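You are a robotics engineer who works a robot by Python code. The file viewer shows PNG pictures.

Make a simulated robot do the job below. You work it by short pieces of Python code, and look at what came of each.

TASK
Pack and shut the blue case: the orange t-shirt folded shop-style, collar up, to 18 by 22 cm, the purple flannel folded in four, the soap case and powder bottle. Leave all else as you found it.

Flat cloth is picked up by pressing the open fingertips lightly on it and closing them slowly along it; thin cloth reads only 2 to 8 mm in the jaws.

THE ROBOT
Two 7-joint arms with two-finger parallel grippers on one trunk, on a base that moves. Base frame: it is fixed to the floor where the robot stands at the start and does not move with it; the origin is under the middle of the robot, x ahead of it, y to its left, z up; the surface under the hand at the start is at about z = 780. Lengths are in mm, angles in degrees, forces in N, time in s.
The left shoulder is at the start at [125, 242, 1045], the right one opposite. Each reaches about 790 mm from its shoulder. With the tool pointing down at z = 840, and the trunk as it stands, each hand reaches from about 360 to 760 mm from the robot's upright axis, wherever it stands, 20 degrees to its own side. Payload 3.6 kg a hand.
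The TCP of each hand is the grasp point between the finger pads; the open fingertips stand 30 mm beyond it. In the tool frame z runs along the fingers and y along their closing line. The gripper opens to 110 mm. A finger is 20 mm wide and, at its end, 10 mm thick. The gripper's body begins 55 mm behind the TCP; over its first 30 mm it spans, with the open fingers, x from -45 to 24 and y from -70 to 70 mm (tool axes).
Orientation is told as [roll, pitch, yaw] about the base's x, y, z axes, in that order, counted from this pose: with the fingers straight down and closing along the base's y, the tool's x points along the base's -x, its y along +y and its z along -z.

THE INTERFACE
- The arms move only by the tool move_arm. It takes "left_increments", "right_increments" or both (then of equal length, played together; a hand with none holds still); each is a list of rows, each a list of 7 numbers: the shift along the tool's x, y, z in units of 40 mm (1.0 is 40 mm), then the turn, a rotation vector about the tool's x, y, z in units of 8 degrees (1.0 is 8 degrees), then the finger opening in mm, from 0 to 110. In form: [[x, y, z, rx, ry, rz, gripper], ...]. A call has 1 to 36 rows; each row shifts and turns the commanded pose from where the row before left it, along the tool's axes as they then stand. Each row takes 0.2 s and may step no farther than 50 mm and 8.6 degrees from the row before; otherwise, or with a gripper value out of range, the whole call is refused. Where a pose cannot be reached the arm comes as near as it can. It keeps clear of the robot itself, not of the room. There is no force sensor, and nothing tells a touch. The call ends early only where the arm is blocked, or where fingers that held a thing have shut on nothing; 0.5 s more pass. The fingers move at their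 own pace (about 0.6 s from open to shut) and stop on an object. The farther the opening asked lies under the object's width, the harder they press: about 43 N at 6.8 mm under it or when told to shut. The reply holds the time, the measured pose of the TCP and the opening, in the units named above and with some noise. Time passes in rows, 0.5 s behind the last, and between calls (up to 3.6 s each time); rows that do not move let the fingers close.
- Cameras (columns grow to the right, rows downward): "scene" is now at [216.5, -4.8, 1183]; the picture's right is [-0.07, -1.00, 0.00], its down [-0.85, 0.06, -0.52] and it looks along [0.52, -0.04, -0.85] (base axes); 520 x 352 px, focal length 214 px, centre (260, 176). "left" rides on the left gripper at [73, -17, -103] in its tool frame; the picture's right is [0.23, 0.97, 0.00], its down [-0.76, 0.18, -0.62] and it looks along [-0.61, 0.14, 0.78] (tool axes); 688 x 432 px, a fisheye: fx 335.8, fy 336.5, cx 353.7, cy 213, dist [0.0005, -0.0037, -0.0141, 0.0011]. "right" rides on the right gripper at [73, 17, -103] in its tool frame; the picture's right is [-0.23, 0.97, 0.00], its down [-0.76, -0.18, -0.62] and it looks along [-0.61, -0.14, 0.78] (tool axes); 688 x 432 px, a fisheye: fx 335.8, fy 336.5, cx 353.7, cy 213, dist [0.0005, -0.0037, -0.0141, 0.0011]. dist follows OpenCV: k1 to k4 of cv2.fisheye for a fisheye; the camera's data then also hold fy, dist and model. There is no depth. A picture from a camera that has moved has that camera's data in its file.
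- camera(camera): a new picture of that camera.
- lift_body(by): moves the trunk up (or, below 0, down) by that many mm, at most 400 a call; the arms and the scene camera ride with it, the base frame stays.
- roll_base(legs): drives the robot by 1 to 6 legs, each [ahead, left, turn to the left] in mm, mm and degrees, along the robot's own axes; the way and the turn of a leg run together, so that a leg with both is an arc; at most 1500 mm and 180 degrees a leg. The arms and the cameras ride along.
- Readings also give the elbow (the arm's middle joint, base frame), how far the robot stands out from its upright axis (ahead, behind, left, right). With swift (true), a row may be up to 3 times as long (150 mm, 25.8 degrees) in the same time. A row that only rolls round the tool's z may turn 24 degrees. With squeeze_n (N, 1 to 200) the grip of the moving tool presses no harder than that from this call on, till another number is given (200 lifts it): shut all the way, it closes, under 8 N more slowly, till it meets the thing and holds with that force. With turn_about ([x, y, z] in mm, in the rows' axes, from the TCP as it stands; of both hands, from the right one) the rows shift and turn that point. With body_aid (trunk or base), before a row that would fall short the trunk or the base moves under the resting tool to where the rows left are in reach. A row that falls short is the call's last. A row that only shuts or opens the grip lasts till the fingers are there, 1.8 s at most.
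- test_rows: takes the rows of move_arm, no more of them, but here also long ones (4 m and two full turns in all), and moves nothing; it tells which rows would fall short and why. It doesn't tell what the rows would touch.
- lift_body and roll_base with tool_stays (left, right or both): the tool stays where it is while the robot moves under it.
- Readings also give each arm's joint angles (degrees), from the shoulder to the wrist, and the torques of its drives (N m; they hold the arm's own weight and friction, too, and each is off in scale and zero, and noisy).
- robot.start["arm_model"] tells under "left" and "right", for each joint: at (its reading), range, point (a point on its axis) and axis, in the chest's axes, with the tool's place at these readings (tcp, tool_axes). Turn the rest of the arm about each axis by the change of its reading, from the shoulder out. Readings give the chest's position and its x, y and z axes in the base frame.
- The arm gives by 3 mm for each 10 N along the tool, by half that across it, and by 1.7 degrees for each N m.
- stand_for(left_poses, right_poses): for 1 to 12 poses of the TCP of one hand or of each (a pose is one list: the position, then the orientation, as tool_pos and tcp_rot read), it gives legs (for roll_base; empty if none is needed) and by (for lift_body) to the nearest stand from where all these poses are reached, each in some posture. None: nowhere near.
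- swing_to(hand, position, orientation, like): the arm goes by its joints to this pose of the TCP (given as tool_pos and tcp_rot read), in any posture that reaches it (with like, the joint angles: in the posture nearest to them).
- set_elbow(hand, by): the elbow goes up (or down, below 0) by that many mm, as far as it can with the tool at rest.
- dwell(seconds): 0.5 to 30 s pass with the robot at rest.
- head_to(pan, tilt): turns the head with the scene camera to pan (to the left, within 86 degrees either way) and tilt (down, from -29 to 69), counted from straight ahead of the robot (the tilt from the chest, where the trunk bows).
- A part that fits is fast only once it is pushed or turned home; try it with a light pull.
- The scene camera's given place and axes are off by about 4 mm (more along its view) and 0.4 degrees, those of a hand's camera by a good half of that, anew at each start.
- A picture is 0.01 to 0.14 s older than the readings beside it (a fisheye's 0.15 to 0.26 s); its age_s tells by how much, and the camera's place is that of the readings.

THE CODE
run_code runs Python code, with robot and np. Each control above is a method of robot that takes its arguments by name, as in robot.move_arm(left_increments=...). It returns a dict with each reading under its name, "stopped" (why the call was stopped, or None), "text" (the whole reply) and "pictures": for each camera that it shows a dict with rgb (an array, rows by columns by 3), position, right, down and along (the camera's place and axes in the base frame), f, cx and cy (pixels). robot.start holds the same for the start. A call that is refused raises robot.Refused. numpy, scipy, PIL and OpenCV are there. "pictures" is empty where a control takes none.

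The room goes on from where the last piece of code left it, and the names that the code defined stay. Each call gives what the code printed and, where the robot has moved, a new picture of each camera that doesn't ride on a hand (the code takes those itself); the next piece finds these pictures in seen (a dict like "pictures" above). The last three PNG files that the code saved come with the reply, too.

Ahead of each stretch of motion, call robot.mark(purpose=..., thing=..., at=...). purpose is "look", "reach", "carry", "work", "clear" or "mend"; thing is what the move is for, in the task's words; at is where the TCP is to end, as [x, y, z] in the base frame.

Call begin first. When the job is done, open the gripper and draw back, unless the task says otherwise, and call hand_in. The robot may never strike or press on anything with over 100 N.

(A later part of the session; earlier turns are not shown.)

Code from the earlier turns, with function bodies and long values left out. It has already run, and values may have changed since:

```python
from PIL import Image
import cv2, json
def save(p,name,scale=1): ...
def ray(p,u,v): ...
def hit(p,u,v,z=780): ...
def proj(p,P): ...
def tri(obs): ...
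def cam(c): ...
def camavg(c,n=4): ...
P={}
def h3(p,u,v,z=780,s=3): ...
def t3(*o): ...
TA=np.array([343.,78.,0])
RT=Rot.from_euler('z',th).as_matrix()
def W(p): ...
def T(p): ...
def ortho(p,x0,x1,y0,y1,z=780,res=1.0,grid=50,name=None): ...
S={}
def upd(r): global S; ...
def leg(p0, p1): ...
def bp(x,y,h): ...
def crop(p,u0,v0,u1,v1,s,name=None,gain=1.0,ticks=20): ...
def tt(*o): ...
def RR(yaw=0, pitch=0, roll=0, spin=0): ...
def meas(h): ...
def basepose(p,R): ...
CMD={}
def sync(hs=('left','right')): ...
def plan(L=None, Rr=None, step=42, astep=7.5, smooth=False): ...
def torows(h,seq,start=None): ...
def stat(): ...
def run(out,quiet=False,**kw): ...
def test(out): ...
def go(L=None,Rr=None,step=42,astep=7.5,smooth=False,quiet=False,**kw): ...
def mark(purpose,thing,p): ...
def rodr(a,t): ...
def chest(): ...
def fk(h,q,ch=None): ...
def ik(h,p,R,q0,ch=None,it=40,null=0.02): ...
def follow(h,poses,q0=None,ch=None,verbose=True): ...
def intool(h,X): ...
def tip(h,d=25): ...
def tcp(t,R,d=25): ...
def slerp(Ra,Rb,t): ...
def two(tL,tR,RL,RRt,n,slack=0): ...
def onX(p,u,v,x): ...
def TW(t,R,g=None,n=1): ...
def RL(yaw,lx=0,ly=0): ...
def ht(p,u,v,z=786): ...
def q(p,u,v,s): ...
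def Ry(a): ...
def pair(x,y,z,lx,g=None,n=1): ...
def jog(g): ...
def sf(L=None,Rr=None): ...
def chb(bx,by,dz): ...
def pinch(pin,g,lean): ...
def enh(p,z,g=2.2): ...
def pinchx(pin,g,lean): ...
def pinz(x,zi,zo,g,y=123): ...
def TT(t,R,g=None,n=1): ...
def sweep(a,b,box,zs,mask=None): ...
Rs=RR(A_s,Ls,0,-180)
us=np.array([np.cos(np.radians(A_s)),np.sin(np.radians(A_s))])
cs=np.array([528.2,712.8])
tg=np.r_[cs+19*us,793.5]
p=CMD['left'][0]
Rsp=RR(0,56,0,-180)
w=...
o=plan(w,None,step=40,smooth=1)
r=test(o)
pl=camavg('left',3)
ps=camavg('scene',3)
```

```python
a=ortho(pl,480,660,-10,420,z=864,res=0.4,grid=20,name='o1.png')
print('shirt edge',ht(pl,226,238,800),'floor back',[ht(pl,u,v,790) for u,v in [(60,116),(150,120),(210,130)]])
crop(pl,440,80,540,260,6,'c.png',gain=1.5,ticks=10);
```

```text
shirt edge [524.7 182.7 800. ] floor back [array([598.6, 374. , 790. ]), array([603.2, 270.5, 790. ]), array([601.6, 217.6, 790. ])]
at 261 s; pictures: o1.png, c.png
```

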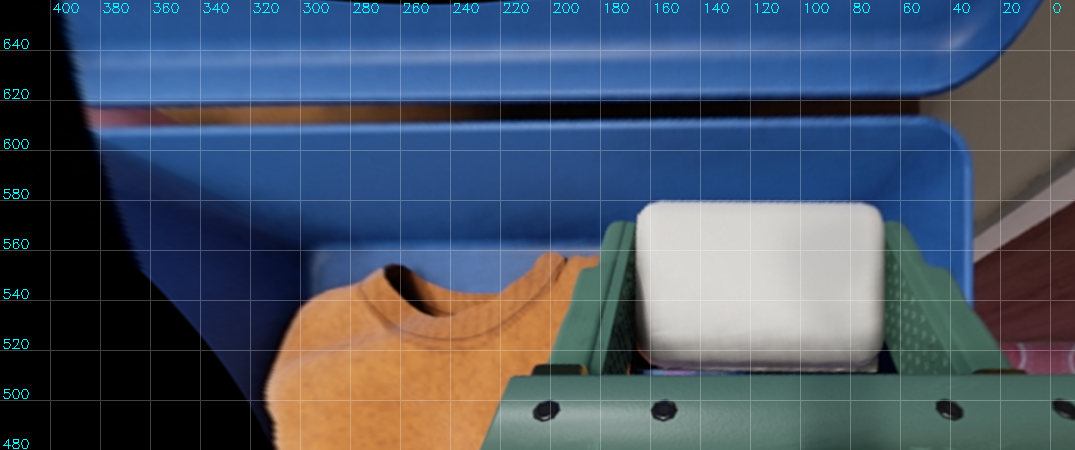

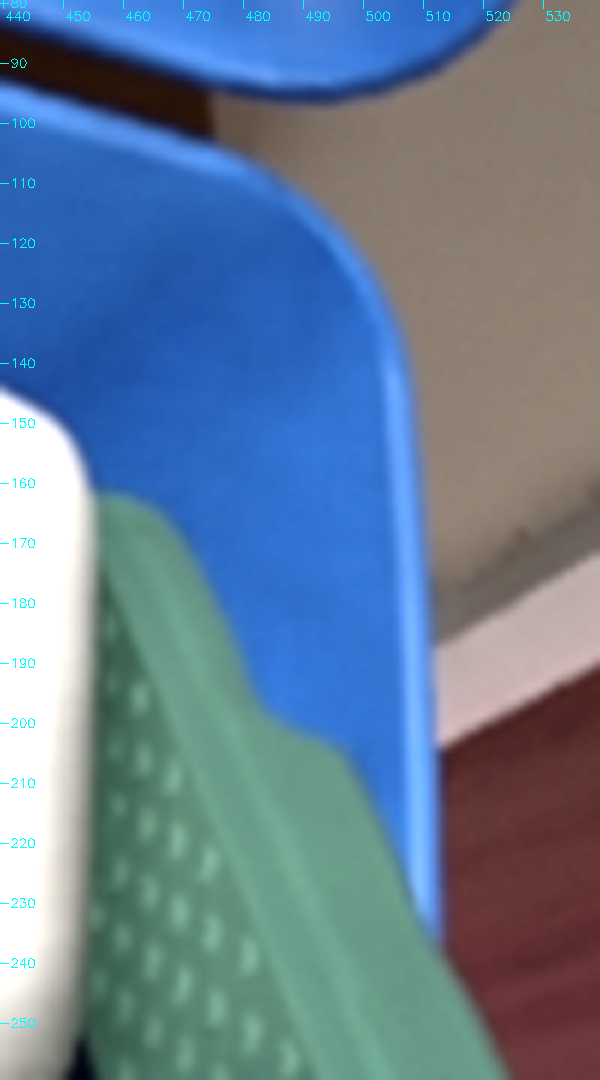

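```python
pc=P['l76']
def toolray(u,v):
    # ray in the tool frame (left camera)
    X=hit(pl,u,v,700); d=X-np.array(pl['position']); d/=np.linalg.norm(d)
    p,R=meas('left'); return R.T@(T(pl['position'])-p), R.T@(RT.T@d)
for nm,(u,v) in {'rail front L':(258,453),'rail front R':(1143,587),'rail back L':(179,587),'rail back R':(1193,703),'body L':(160,645),'body R':(1200,740),'body L2':(103,820),'slider L (110)':(155,545),'brass L':(218,426)}.items():
    o_,d=toolray((u+.5)/2-.5,(v+.5)/2-.5)
    print(nm,[np.round(o_+d*(x-o_[0])/d[0],0) for x in (24,18,10)])
crop(P['s63'],255,0,325,70,12,'c.png',gain=1.5,ticks=10); crop(P['fl_js'],215,55,325,145,9,'a.png',gain=1.5,ticks=10);
```

```text
rail front L [array([ 24., -54., -58.]), array([ 18., -59., -52.]), array([ 10., -65., -45.])]
rail front R [array([ 24.,  55., -57.]), array([ 18.,  64., -52.]), array([ 10.,  76., -44.])]
rail back L [array([ 24., -54., -76.]), array([ 18., -59., -73.]), array([ 10., -65., -69.])]
rail back R [array([ 24.,  55., -76.]), array([ 18.,  64., -73.]), array([ 10.,  75., -69.])]
body L [array([ 24., -53., -83.]), array([ 18., -58., -80.]), array([ 10., -63., -77.])]
body R [array([ 24.,  53., -81.]), array([ 18.,  62., -79.]), array([ 10.,  74., -75.])]
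body L2 [array([  24.,  -52., -100.]), array([  18.,  -57., -100.]), array([ 10., -62., -99.])]
slider L (110) [array([ 24., -60., -73.]), array([ 18., -65., -69.]), array([ 10., -72., -64.])]
brass L [array([ 24., -62., -55.]), array([ 18., -67., -49.]), array([ 10., -74., -42.])]
at 261 s; pictures: c.png, a.png
```

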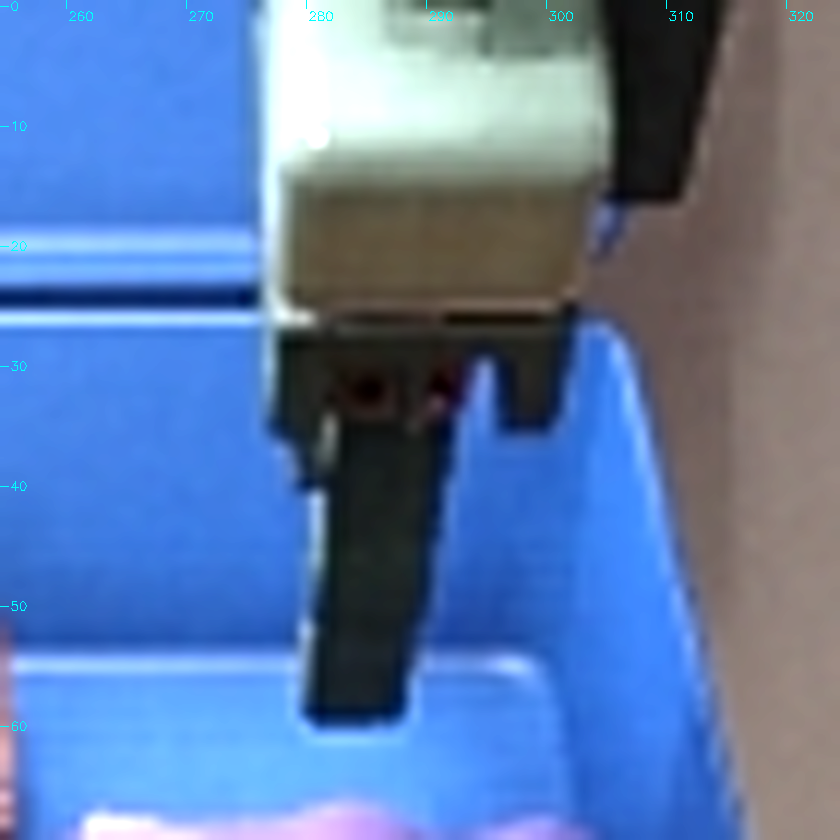

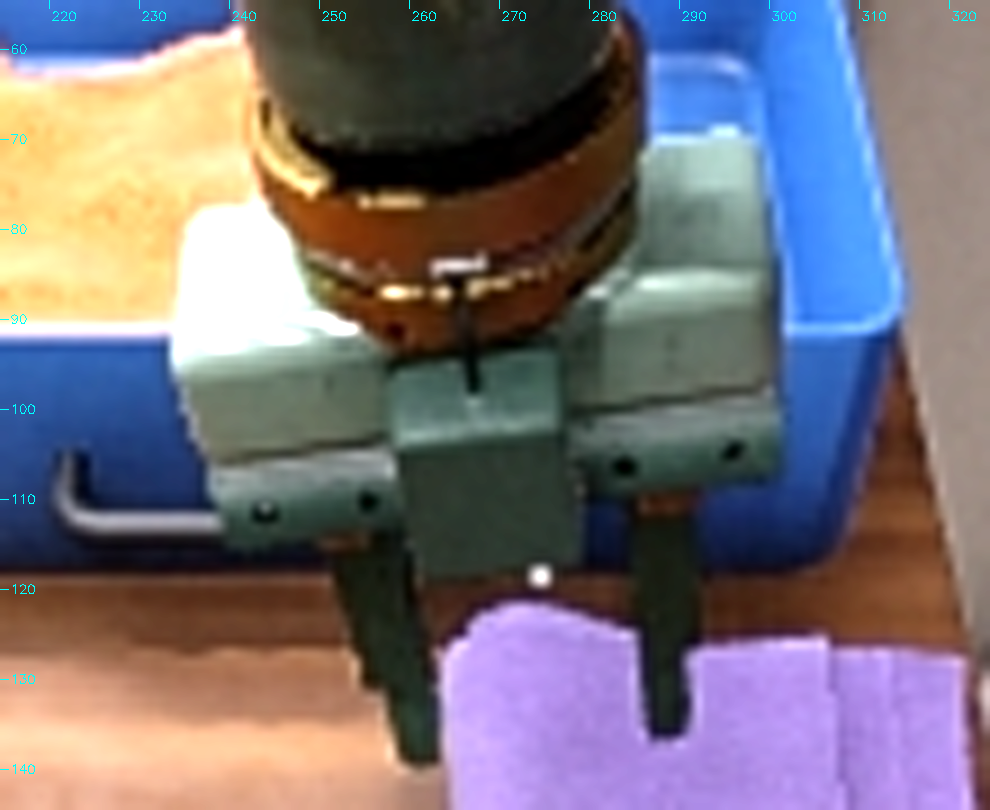

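```python
Rsp=RR(-2,58,0,-180)
w=[TT([572,103,845],Rsp,0),TT([577,99,818],Rsp,0),TT([577,99,805],Rsp,0),TT([577,99,800],Rsp,0)]
o=plan(w,None,step=40); print(len(o['left'])); r=test(o); assert 'every row' in r['text']
follow('left',w[-1:])
run(o)
pl=camavg('left',2); P['l85']=pl; save(pl,'l.png',2)
```

```text
4
every row is in reach
left [552. 100. 816.] err 0.0 [106. -16. -90.  40.  49. -68. -89.] elb [205. 327. 938.]
left [552.4 100.  816. ] err [0.8 0.1 0.1] 0.2 gap 84.6 q [103.6, -15.9, -82.8, 39.8, 43.7, -69.4, -92.0] elb [203. 326. 928.]
right [239.6 -95.8 964.4] err [ 0.   0.  -0.1] 0.0 gap 60.0 q [153.1, 69.3, -97.5, 128.0, -116.2, 116.3, -69.9] elb [  21. -326. 1057.]
t 262.3 chest [-103.  197.  978.] trunk [-93.0, 670.0]
at 262 s; pictures: scene, l.png
```

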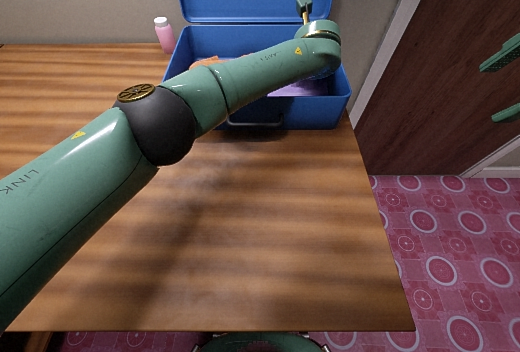

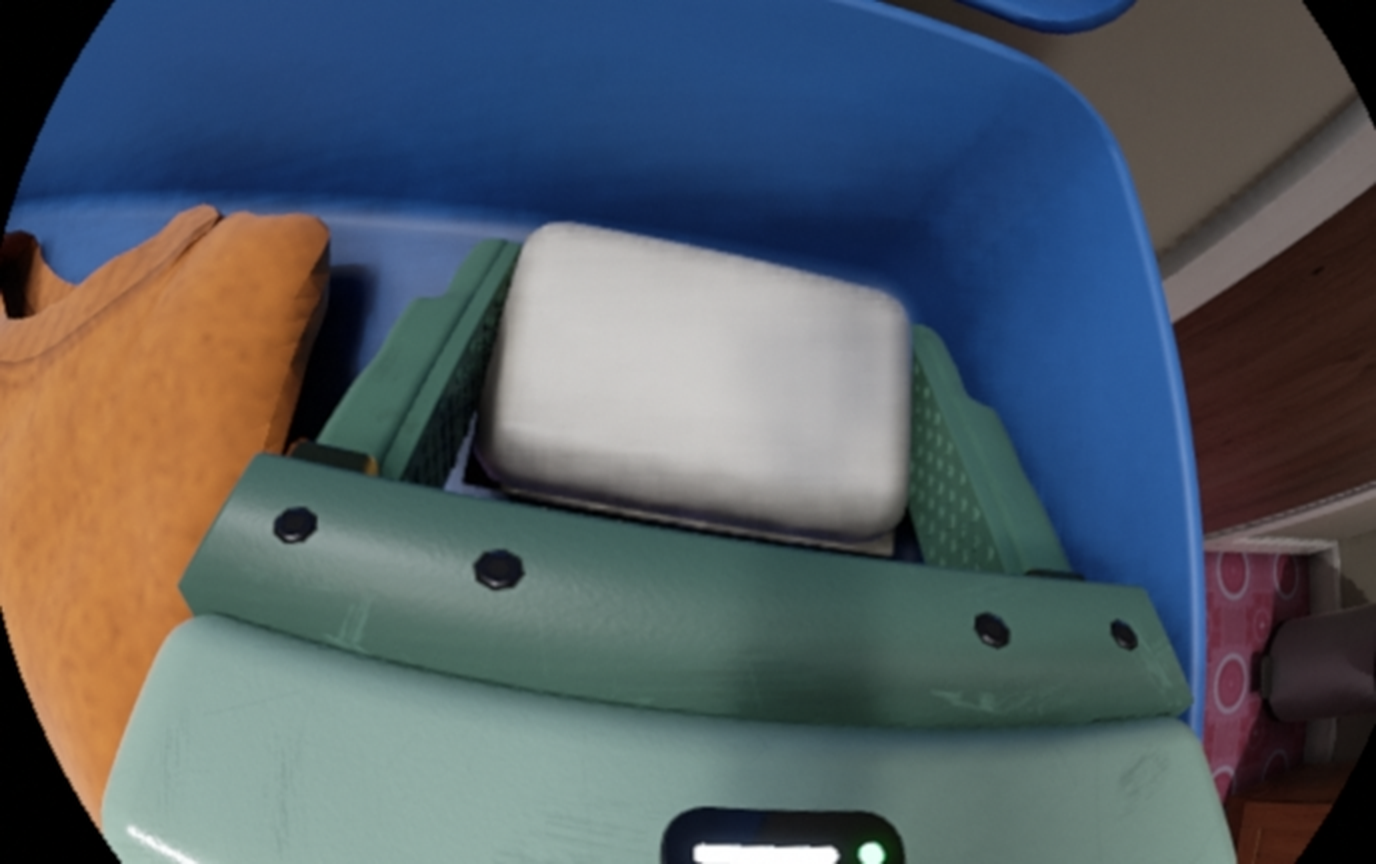

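```python
run(plan([TT([577,99,797.5],Rsp,0)],None))
mark('clear','soap case',[535,125,905])
run(plan([TT([577,100,797.5],Rsp,94),TT([577,100,797.5],Rsp,94),TT([575,100,815],Rsp,94),TT([570,103,850],Rsp,94),TT([562,125,888],Rsp,80)],None,step=46))
pl=camavg('left',3); P['l86']=pl; save(pl,'l.png',2)
a=ortho(pl,440,640,0,260,z=800,res=0.3,grid=20,name='o1.png')
print('cap',tt(q(P['l83'],984,285,1.5),(P['l79'],635.2,213.2)),tt(q(P['l83'],984,285,1.5),(P['l79'],635.2,213.2),(P['l64'],665,162.3)),tt(q(P['l83'],984,285,1.5),(P['s75'],220.5,20.3)))
crop(P['l83'],545,150,688,270,7,'c.png',ticks=10);
```

```text
left [551.7  99.7 815.1] err [ 0.2 -0.2  1.7] 0.1 gap 84.6 q [103.5, -16.0, -83.0, 39.8, 43.3, -69.3, -91.6] elb [203. 326. 927.]
right [239.3 -95.7 964.6] err [-0.3  0.1  0.1] 0.0 gap 60.0 q [153.1, 69.3, -97.5, 128.0, -116.2, 116.3, -69.9] elb [  21. -326. 1057.]
t 262.7 chest [-104.  197.  978.] trunk [-93.0, 670.0]
left [536.9 126.3 904.3] err [0.3 0.4 0.4] 0.1 gap 80.4 q [110.2, -7.2, -77.4, 56.9, 53.6, -84.8, -89.9] elb [220. 372. 964.]
right [239.4 -95.6 964.5] err [-0.1  0.2  0. ] 0.0 gap 60.0 q [153.0, 69.4, -97.5, 128.1, -116.2, 116.2, -69.9] elb [  21. -326. 1057.]
t 264.4 chest [-104.  197.  979.] trunk [-93.0, 670.0]
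cap (array([654.2, 457.6, 860.4]), [2.3, 2.3]) (array([655.7, 456.8, 858.9]), [1.8, 2.8, 1.1]) (array([660.4, 456. , 853.4]), [1.7, 1.7])
at 264 s; pictures: scene, l.png, o1.png, c.png
```

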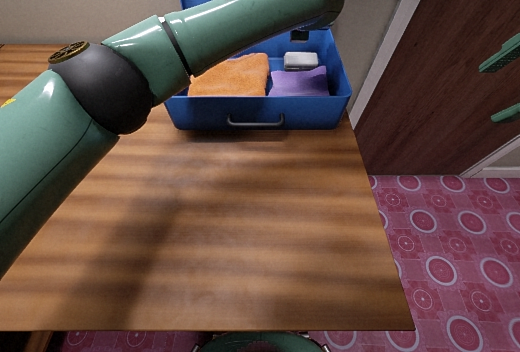

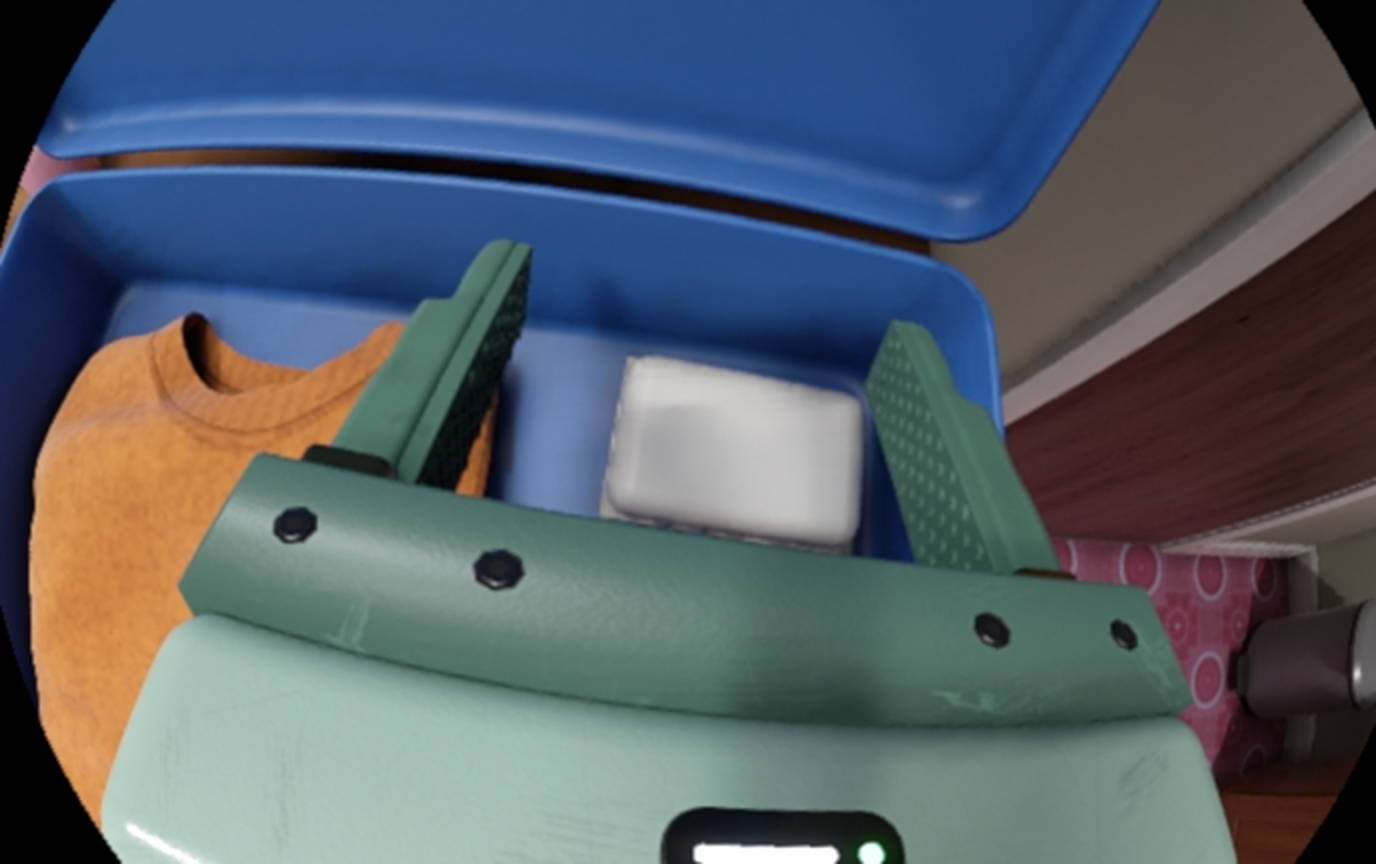

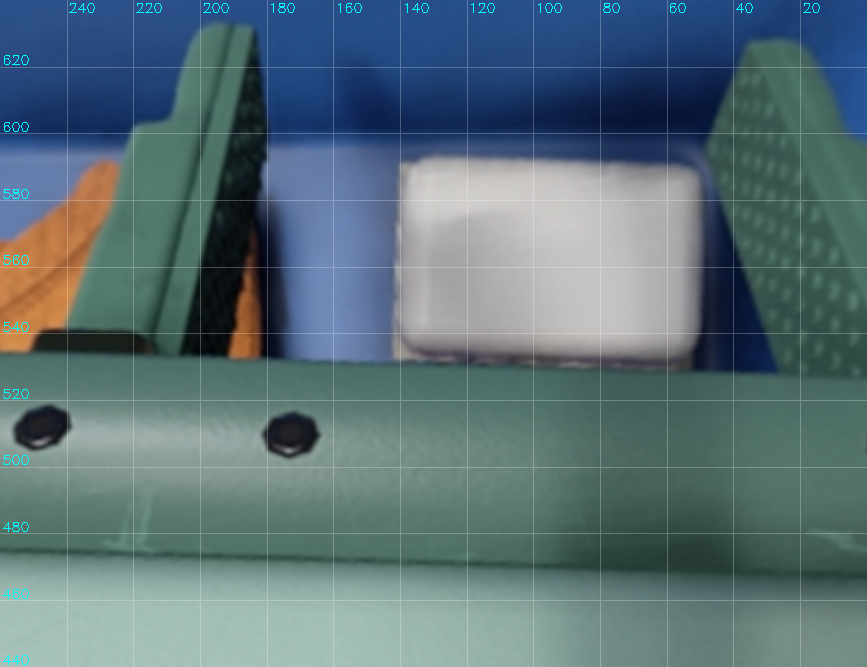

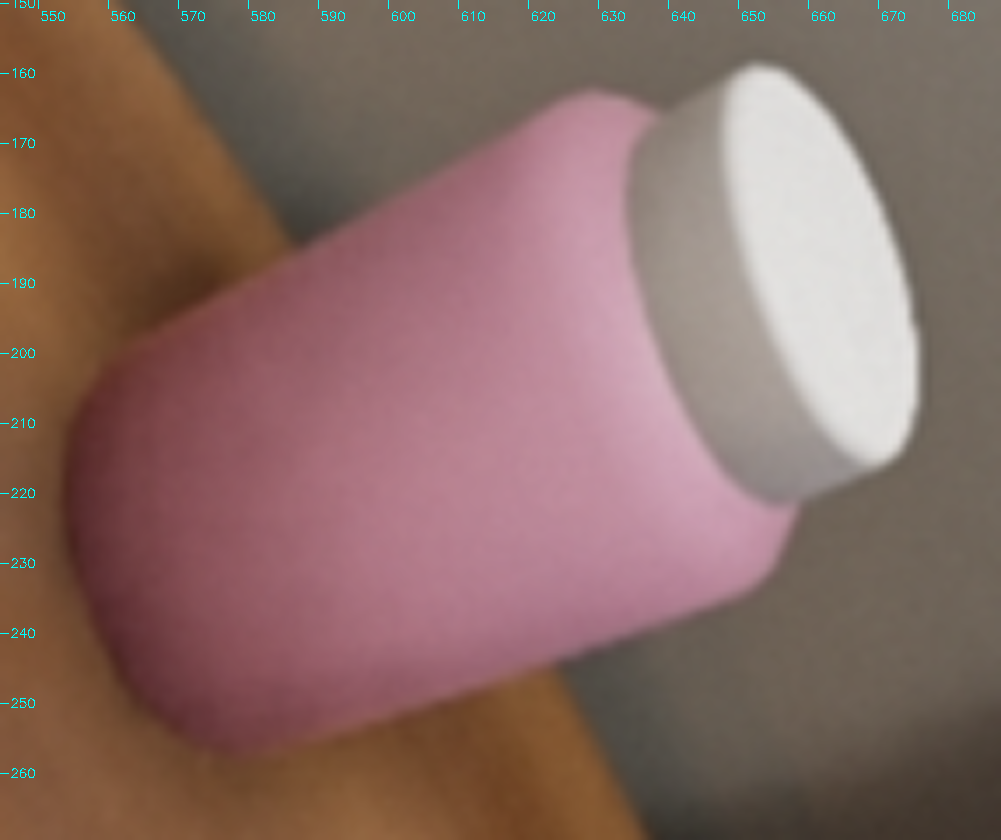

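```python
print('cap',tt((P['l83'],661.7,187.3),(P['l79'],635.2,213.2)),tt((P['l83'],661.7,187.3),(P['l64'],665,162.3)),tt((P['l83'],661.7,187.3),(P['l79'],635.2,213.2),(P['l64'],665,162.3)),tt((P['l83'],661.7,187.3),(P['s75'],220.5,20.3)))
def overlay(p,c,r,z0,z1,z2,rc,box,s):
    im=crop(p,*box,s,None,ticks=0)
    for z,rr in ((z0,r),(z1,r),(z2,rc)):
        t=np.linspace(0,2*np.pi,60); X=np.c_[c[0]+rr*np.cos(t),c[1]+rr*np.sin(t),np.full(60,z)]
        uv=proj(p,X@RT.T+TA); pts=((uv-np.array(box[:2])+.5)*s).astype(np.int32); cv2.polylines(im,[pts],True,(0,255,0),1)
    return im
c=(657,452)
a=overlay(P['l83'],c,20,786,840,856,15.5,(540,150,688,270),4); b=overlay(P['l79'],c,20,786,840,856,15.5,(550,175,660,265),480/90)
Image.fromarray(np.hstack([a,b[:480]])).save('a.png')
# lid: rim and inner fillet from two views
print('lid fillet R',tt(q(P['l84'],985,152,2),q(P['l86'],958,203,2)))
print('shirt corner',[ht(P['l85'],u/2,v/2,803) for u,v in [(328,228),(325,290),(300,390),(283,450)]])
save(P['r66'],'r.png',1); save(P['r74'],'r1.png',1)
```

```text
cap (array([652.1, 459.1, 864. ]), [0.4, 0.4]) (array([654.7, 458.3, 860.5]), [1.9, 1.9]) (array([654.8, 457.6, 861. ]), [1.4, 1.7, 2.6]) (array([659.9, 455.7, 856. ]), [3.9, 3.9])
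lid fillet R (array([627.7,  47.4, 877.7]), [0.4, 0.4])
shirt corner [array([587.1, 192.3, 803. ]), array([570.5, 186.9, 803. ]), array([546.3, 185.2, 803. ]), array([532.9, 185.5, 803. ])]
at 264 s; pictures: a.png, r.png, r1.png
```

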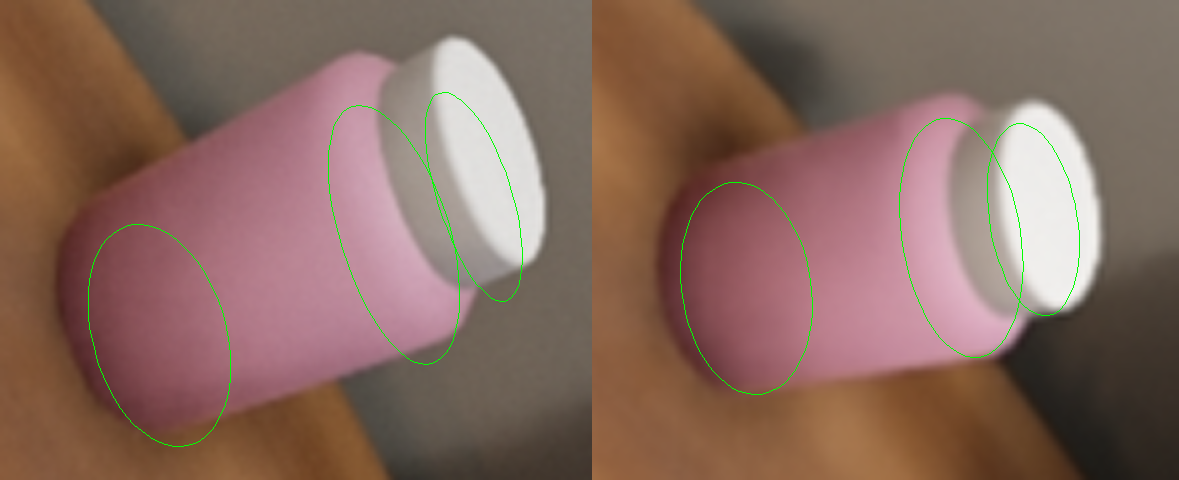

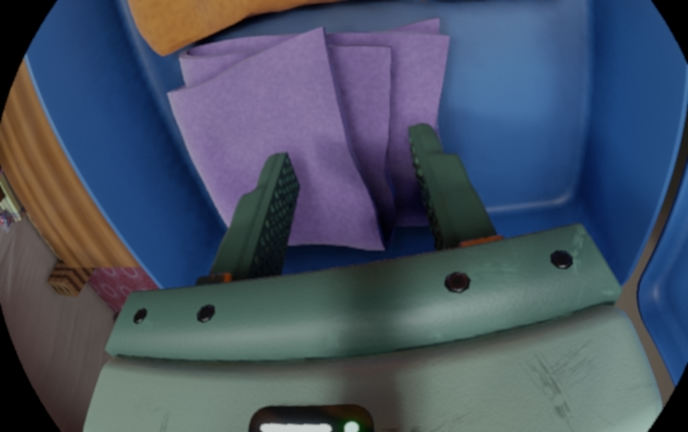

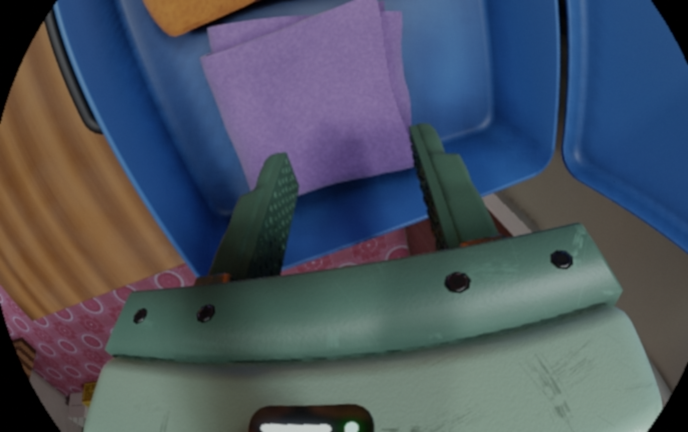

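```python
c=(652,459.3)
a=overlay(P['l83'],c,20,785,847,863.5,15.5,(540,150,688,270),4); b=overlay(P['l79'],c,20,785,847,863.5,15.5,(550,175,660,265),480/90)
Image.fromarray(np.hstack([a,b[:480]])).save('a.png')
crop(P['l79'],590,260,688,432,6,'c.png',gain=1.4,ticks=10)
crop(P['l64'],580,190,688,380,6,'b.png',gain=1.4,ticks=10);
```

```text
at 264 s; pictures: a.png, c.png, b.png
```

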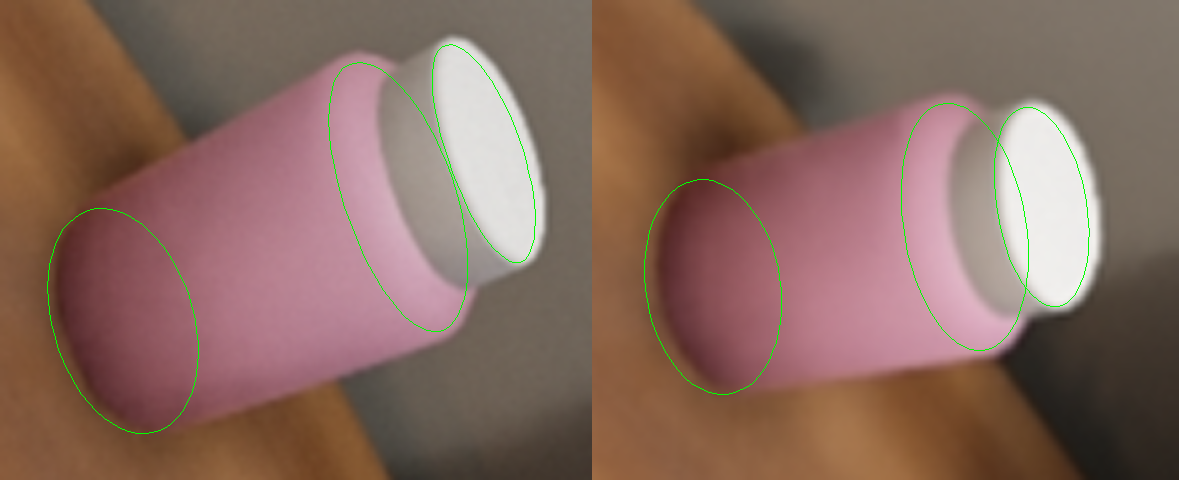

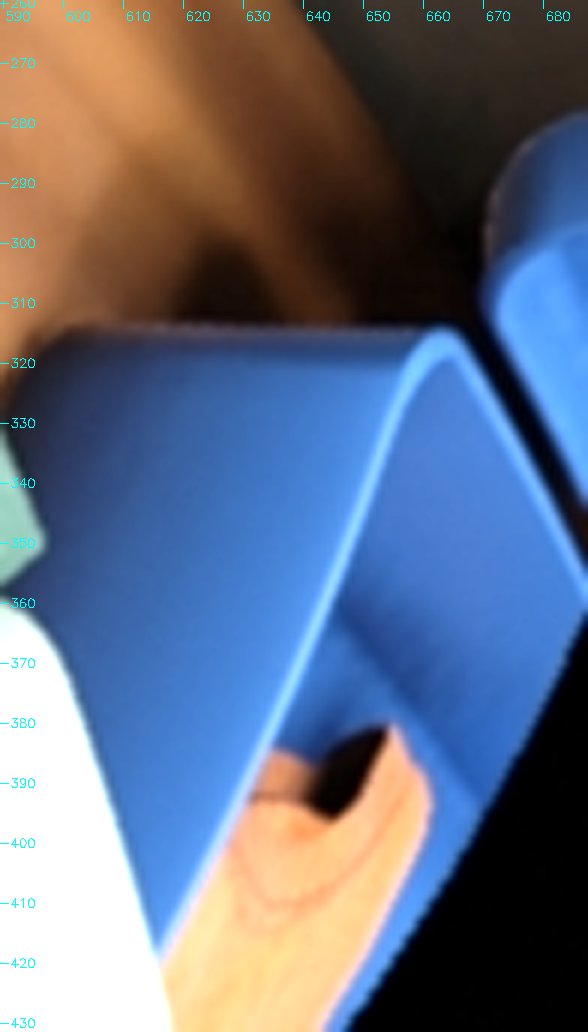

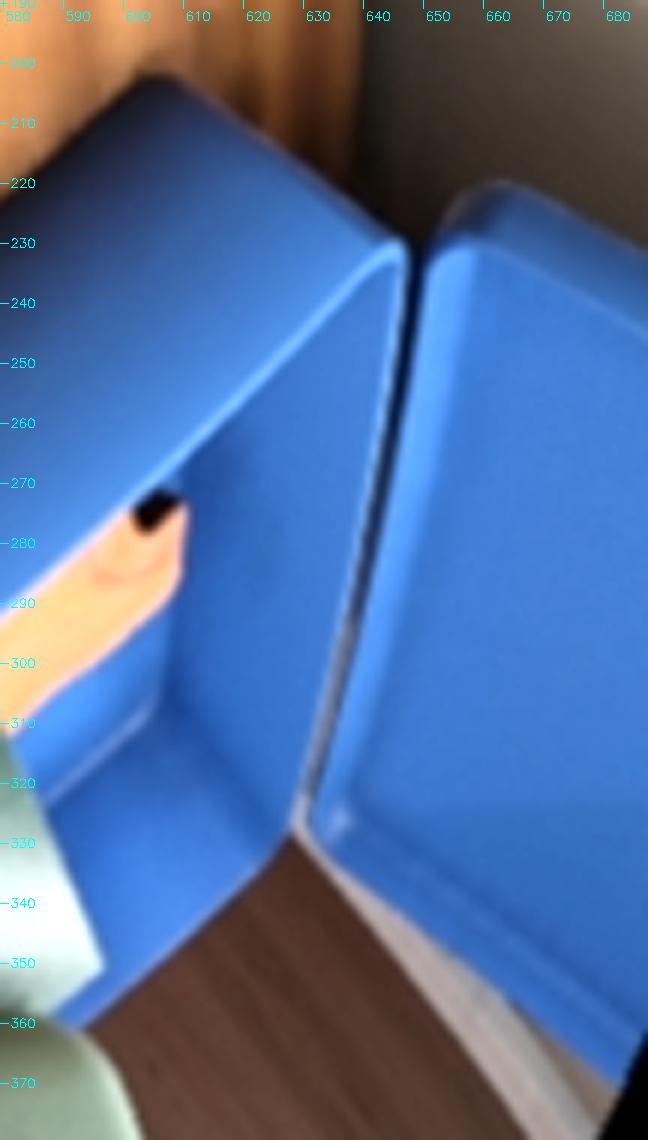

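```python
def side(p,y,x0,x1,z0,z1,res=0.25,grid=10,gain=1.4):
    xs=np.arange(x0,x1,res); zs_=np.arange(z1,z0,-res); Z,X=np.meshgrid(zs_,xs,indexing='ij')
    uv=proj(p,np.stack([X,np.full_like(X,y),Z],-1)@RT.T+TA).astype(np.float32)
    im=np.ascontiguousarray(np.clip(cv2.remap(p['rgb'],uv[...,0],uv[...,1],cv2.INTER_CUBIC)*gain,0,255).astype(np.uint8)); ov=im.copy()
    for x in np.arange(np.ceil(x0/grid)*grid,x1,grid): cv2.line(ov,(int((x-x0)/res),0),(int((x-x0)/res),im.shape[0]),(255,255,255),1)
    for z in np.arange(np.ceil(z0/grid)*grid,z1,grid): cv2.line(ov,(0,int((z1-z)/res)),(im.shape[1],int((z1-z)/res)),(255,255,255),1)
    im=cv2.addWeighted(ov,.22,im,.78,0)
    for x in np.arange(np.ceil(x0/grid/2)*grid*2,x1,grid*2): cv2.putText(im,str(int(x)),(int((x-x0)/res)+1,12),0,.4,(255,255,0),1)
    for z in np.arange(np.ceil(z0/grid/2)*grid*2,z1,grid*2): cv2.putText(im,str(int(z)),(1,int((z1-z)/res)-1),0,.4,(255,255,0),1)
    return im
Image.fromarray(np.hstack([side(P['l64'],387,560,700,770,960),side(P['l79'],387,560,700,770,960)])).save('a.png')
print([k for k in P if k[0]=='l'])
best=[]
for k,p in P.items():
    if k[0] in 'lr' and 'position' in p:
        pts=np.array([[650,387,1000],[680,387,1120],[620,387,880]])@RT.T+TA
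        uv=proj(p,pts); d=(pts-np.array(p['position']))@np.array(p['along'])
        ok=[(5<u<683 and 5<v<427 and np.hypot(u-354,v-213)<345 and dd>0) for (u,v),dd in zip(uv,d)]
        if sum(ok)>=2: print(k,np.round(T(p['position'])),np.round(uv).tolist())
```

```text
['l0', 'l4', 'l5', 'l6', 'l7', 'l8', 'l9', 'l10', 'l11', 'l12', 'l13', 'l17', 'l20', 'l21', 'l22', 'l23', 'l24', 'l25', 'l26', 'l27', 'l28', 'l29', 'l30', 'l31', 'l32', 'l33', 'l34', 'l35', 'l36', 'l37', 'l38', 'l39', 'l40', 'l41', 'l42', 'l43', 'l44', 'l45', 'l46', 'l47', 'l64', 'l76', 'l77', 'l79', 'l80', 'l81', 'l82', 'l83', 'l84', 'l85', 'l86']
l7 [  87.  713. 1290.] [[229.0, 24.0], [219.0, 84.0], [242.0, -30.0]]
l12 [ 140.  733. 1393.] [[411.0, 204.0], [365.0, 236.0], [451.0, 174.0]]
l13 [ 164.  815. 1338.] [[528.0, 45.0], [532.0, 104.0], [520.0, -8.0]]
r17 [ 207.  485. 1346.] [[601.0, 146.0], [668.0, 136.0], [542.0, 156.0]]
l17 [ 146.  924. 1312.] [[366.0, 128.0], [396.0, 171.0], [338.0, 88.0]]
l38 [ 210.  783. 1199.] [[463.0, 229.0], [509.0, 278.0], [418.0, 184.0]]
r38 [ 233.  606. 1239.] [[572.0, 162.0], [648.0, 178.0], [501.0, 150.0]]
l39 [ 209.  442. 1199.] [[575.0, 70.0], [645.0, 132.0], [504.0, 22.0]]
l40 [ 463.  429. 1050.] [[487.0, 48.0], [653.0, 159.0], [301.0, -19.0]]
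at 264 s; pictures: a.png
```

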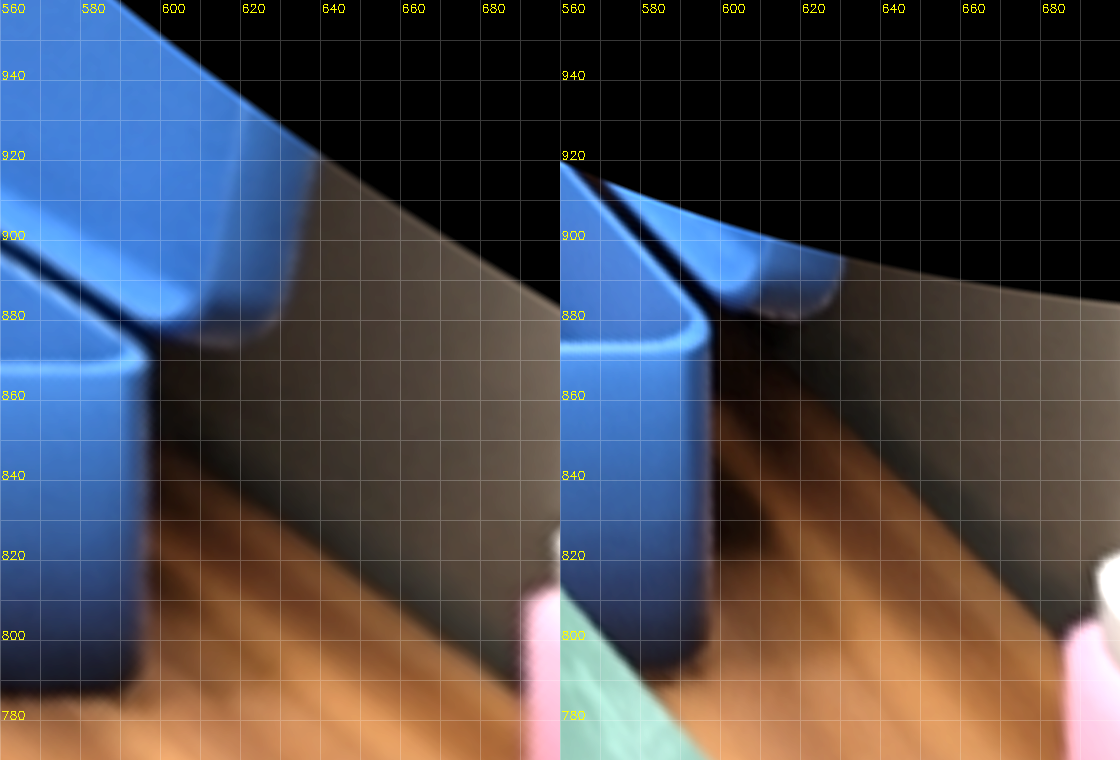

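```python
print('table back edge',[ht(P['l83'],u,v,784) for u,v in [(562,150),(586,184),(625,245)]])
Lb=65; Rb=RR(-5,Lb,0,-180); cb=np.array([652.5,459.3]); zb=Rb[:,2]
tgb=np.r_[cb,839.5]+22*zb; print(tgb)
mark('reach','powder bottle',TT(tgb,Rb)[0])
w=[([535,300,915],RR(-3,61,0,-180),72),([545,430,908],RR(-5,64,0,-180),66),TT(tgb-72*zb+[0,0,2],Rb,66)]
o=plan(w,None,step=48,smooth=1); print(len(o['left']),np.round([x[0] for x in o['left']])); r=test(o); assert 'every row' in r['text']
run(o)
pl=camavg('left',3); P['l87']=pl; save(pl,'l.png',2)
Image.fromarray(overlay(pl,cb,21,786,847,864.5,16,(250,20,470,240),4)).save('a.png')
```

```text
table back edge [array([699.5, 502.4, 784. ]), array([699.2, 469.7, 784. ]), array([701.5, 406.8, 784. ])]
[672.36289827 457.56222158 830.20239824]
9 [[536. 169. 907.]
 [536. 213. 909.]
 [535. 256. 912.]
 [536. 300. 914.]
 [538. 343. 913.]
 [542. 387. 910.]
 [549. 424. 904.]
 [563. 448. 892.]
 [580. 466. 875.]]
every row is in reach
left [581.2 464.9 875.3] err [ 0.9 -0.7 -0. ] 0.2 gap 66.3 q [101.0, 41.9, -73.6, 80.2, 50.5, -51.3, -118.6] elb [161. 627. 928.]
right [239.5 -95.7 964.4] err [-0.1  0.1 -0.1] 0.0 gap 60.0 q [153.0, 69.3, -97.5, 128.1, -116.2, 116.2, -69.9] elb [  21. -326. 1057.]
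t 267.3 chest [-104.  197.  979.] trunk [-93.0, 670.0]
at 267 s; pictures: scene, l.png, a.png
```

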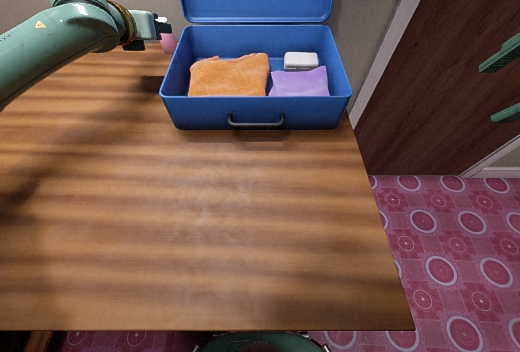

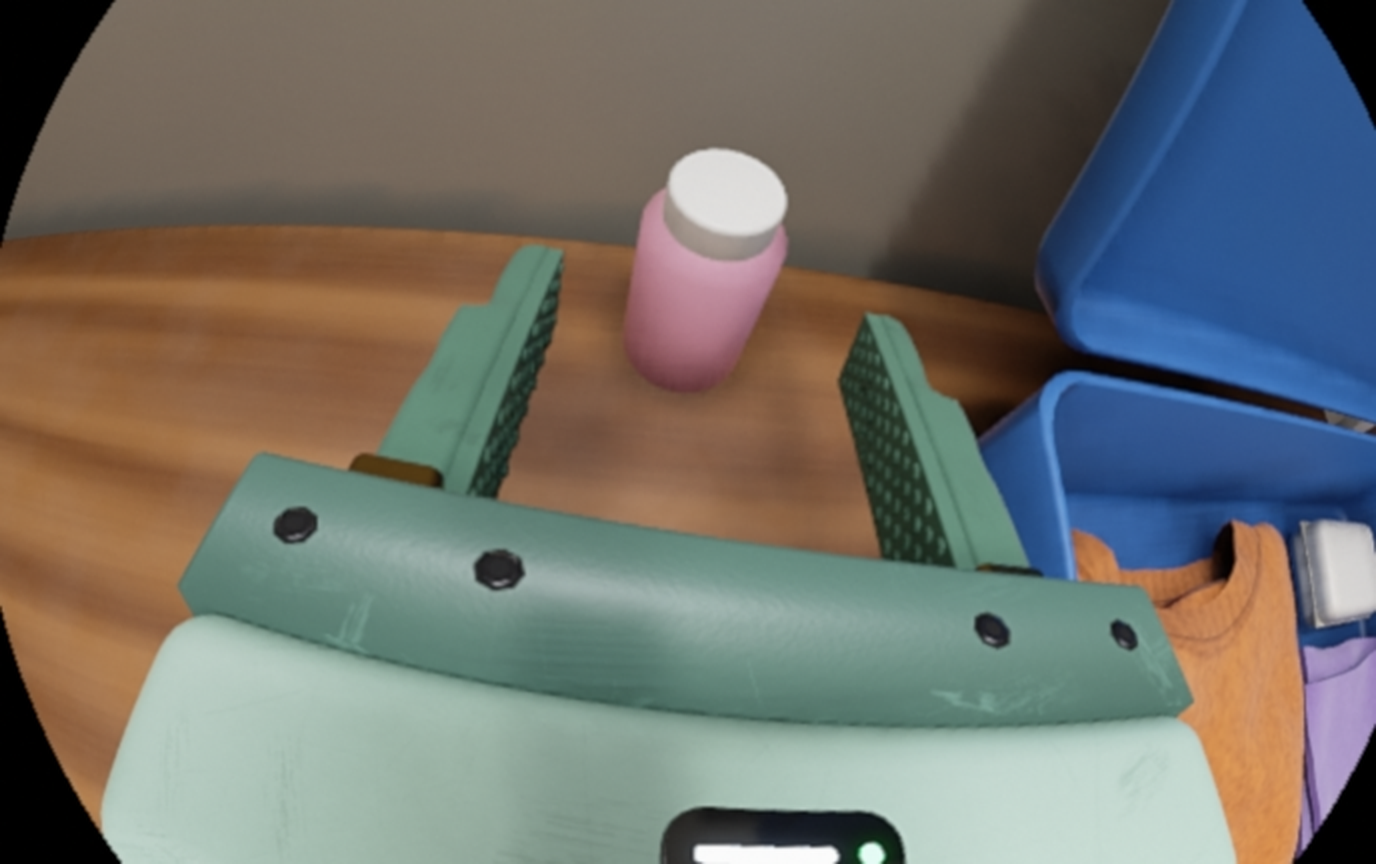

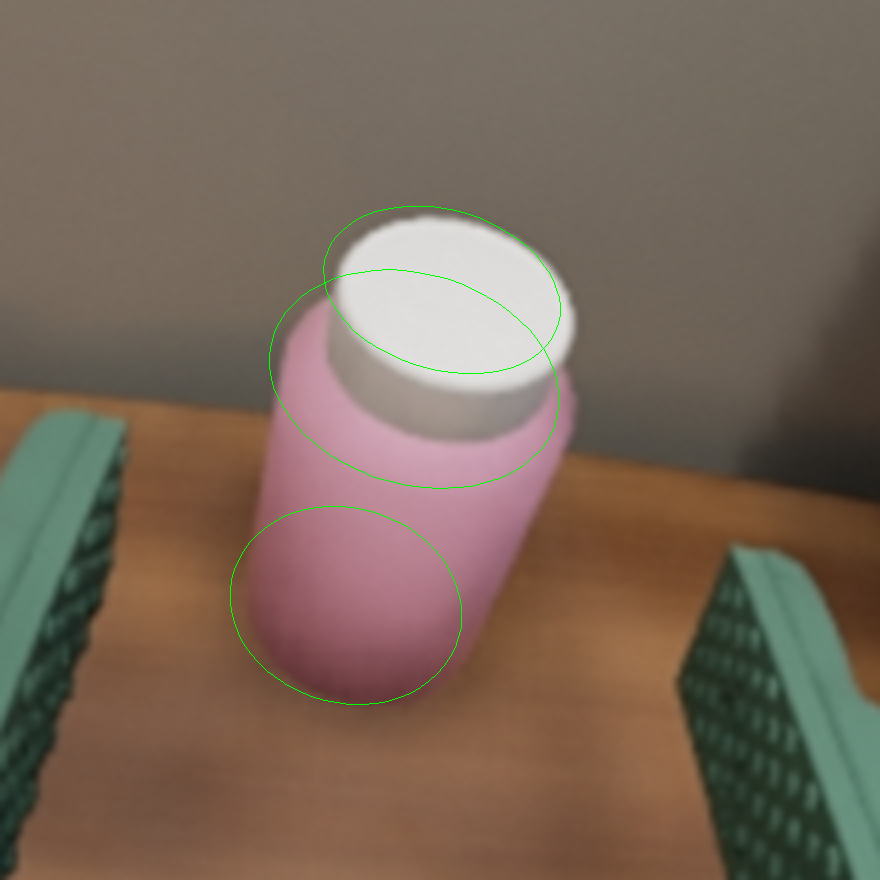

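```python
cb=np.array([651.3,457.2]); tgb=np.r_[cb,838.8]+24*zb; print(tgb)
run(plan([TT(tgb-30*zb,Rb,66),TT(tgb-8*zb,Rb,62),TT(tgb,Rb,56)],None,step=46),quiet=True)
run(plan([(None,None,0)],None)); print(S['left_finger_gap'])
assert 36<S['left_finger_gap']<46
P['l88']=cam('left'); pb=meas('left')[0]
mark('carry','powder bottle',[572,165,846])
p=CMD['left'][0]
run(plan([(p+[0,0,8],Rb,0),(p+[-6,0,28],Rb,0)],None))
P['l89']=cam('left')
Image.fromarray(np.vstack([P['l88']['rgb'],P['l89']['rgb']])).resize((1032,1296),Image.LANCZOS).save('l.png')
```

```text
[672.96861629 455.30424172 828.65716172]
left [645.6 456.5 842.3] err [-0.3 -1.2  1. ] 0.1 gap 40.8 q [102.1, 28.2, -76.2, 53.4, 53.4, -37.0, -133.1] elb [199. 562. 925.]
right [239.5 -95.7 964.4] err [-0.1  0.1 -0.1] 0.0 gap 60.0 q [153.0, 69.4, -97.5, 128.1, -116.2, 116.2, -69.9] elb [  21. -326. 1057.]
t 269.3 chest [-104.  197.  979.] trunk [-93.0, 670.0]
40.8
left [639.8 457.3 869.8] err [-0.1 -0.4  0.5] 0.2 gap 40.8 q [104.2, 30.1, -75.6, 57.1, 55.8, -41.3, -132.2] elb [196. 571. 936.]
right [239.8 -95.7 964.1] err [ 0.3  0.1 -0.4] 0.0 gap 60.0 q [153.0, 69.4, -97.5, 128.1, -116.2, 116.2, -69.9] elb [  21. -326. 1057.]
t 270.3 chest [-103.  197.  979.] trunk [-93.0, 670.0]
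at 270 s; pictures: scene, l.png
```

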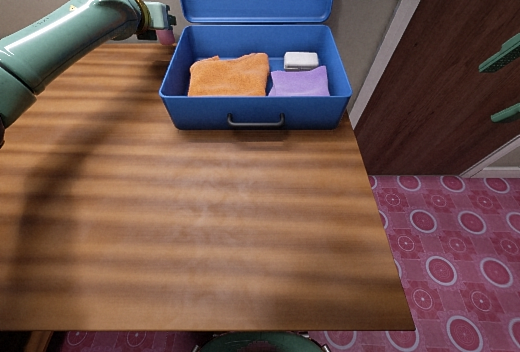

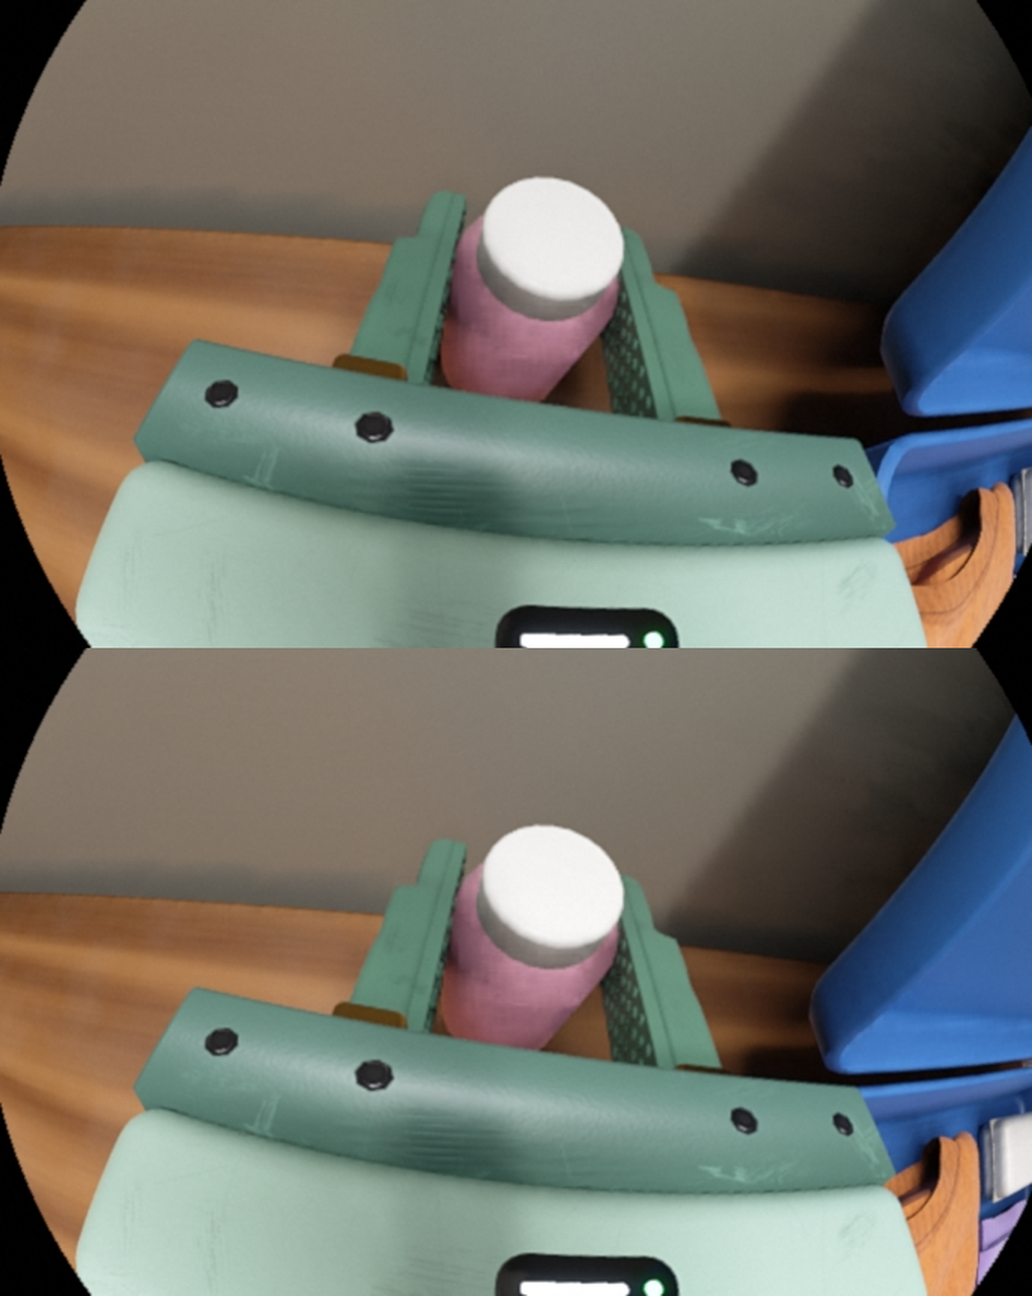

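```python
w=[([595,464,915],Rb,0),([556,440,947],Rb,0),([550,320,947],Rb,0),([558,200,930],Rb,0),([570,166,895],Rb,0)]
o=plan(w,None,step=44,smooth=1); print(len(o['left']),np.round([x[0] for x in o['left']])); r=test(o); assert 'every row' in r['text']
run(o)
pl=camavg('left',3); P['l90']=pl; save(pl,'l.png',2)
a=ortho(pl,480,640,40,280,z=803,res=0.25,grid=20,name='o1.png')
```

```text
12 [[617. 461. 892.]
 [596. 460. 913.]
 [576. 452. 931.]
 [560. 433. 943.]
 [554. 400. 947.]
 [552. 360. 947.]
 [551. 320. 946.]
 [553. 280. 941.]
 [555. 240. 936.]
 [559. 206. 927.]
 [564. 183. 912.]
 [570. 166. 895.]]
every row is in reach
left [570.6 166.1 895.3] err [0.6 0.1 0.3] 0.3 gap 40.8 q [107.9, 0.2, -79.6, 60.1, 43.7, -72.0, -93.7] elb [225. 412. 949.]
right [239.6 -95.8 964.3] err [ 0.   0.  -0.2] 0.0 gap 60.0 q [153.1, 69.3, -97.5, 128.0, -116.1, 116.3, -69.9] elb [  21. -326. 1057.]
t 273.8 chest [-103.  197.  978.] trunk [-93.0, 670.0]
at 274 s; pictures: scene, l.png, o1.png
```

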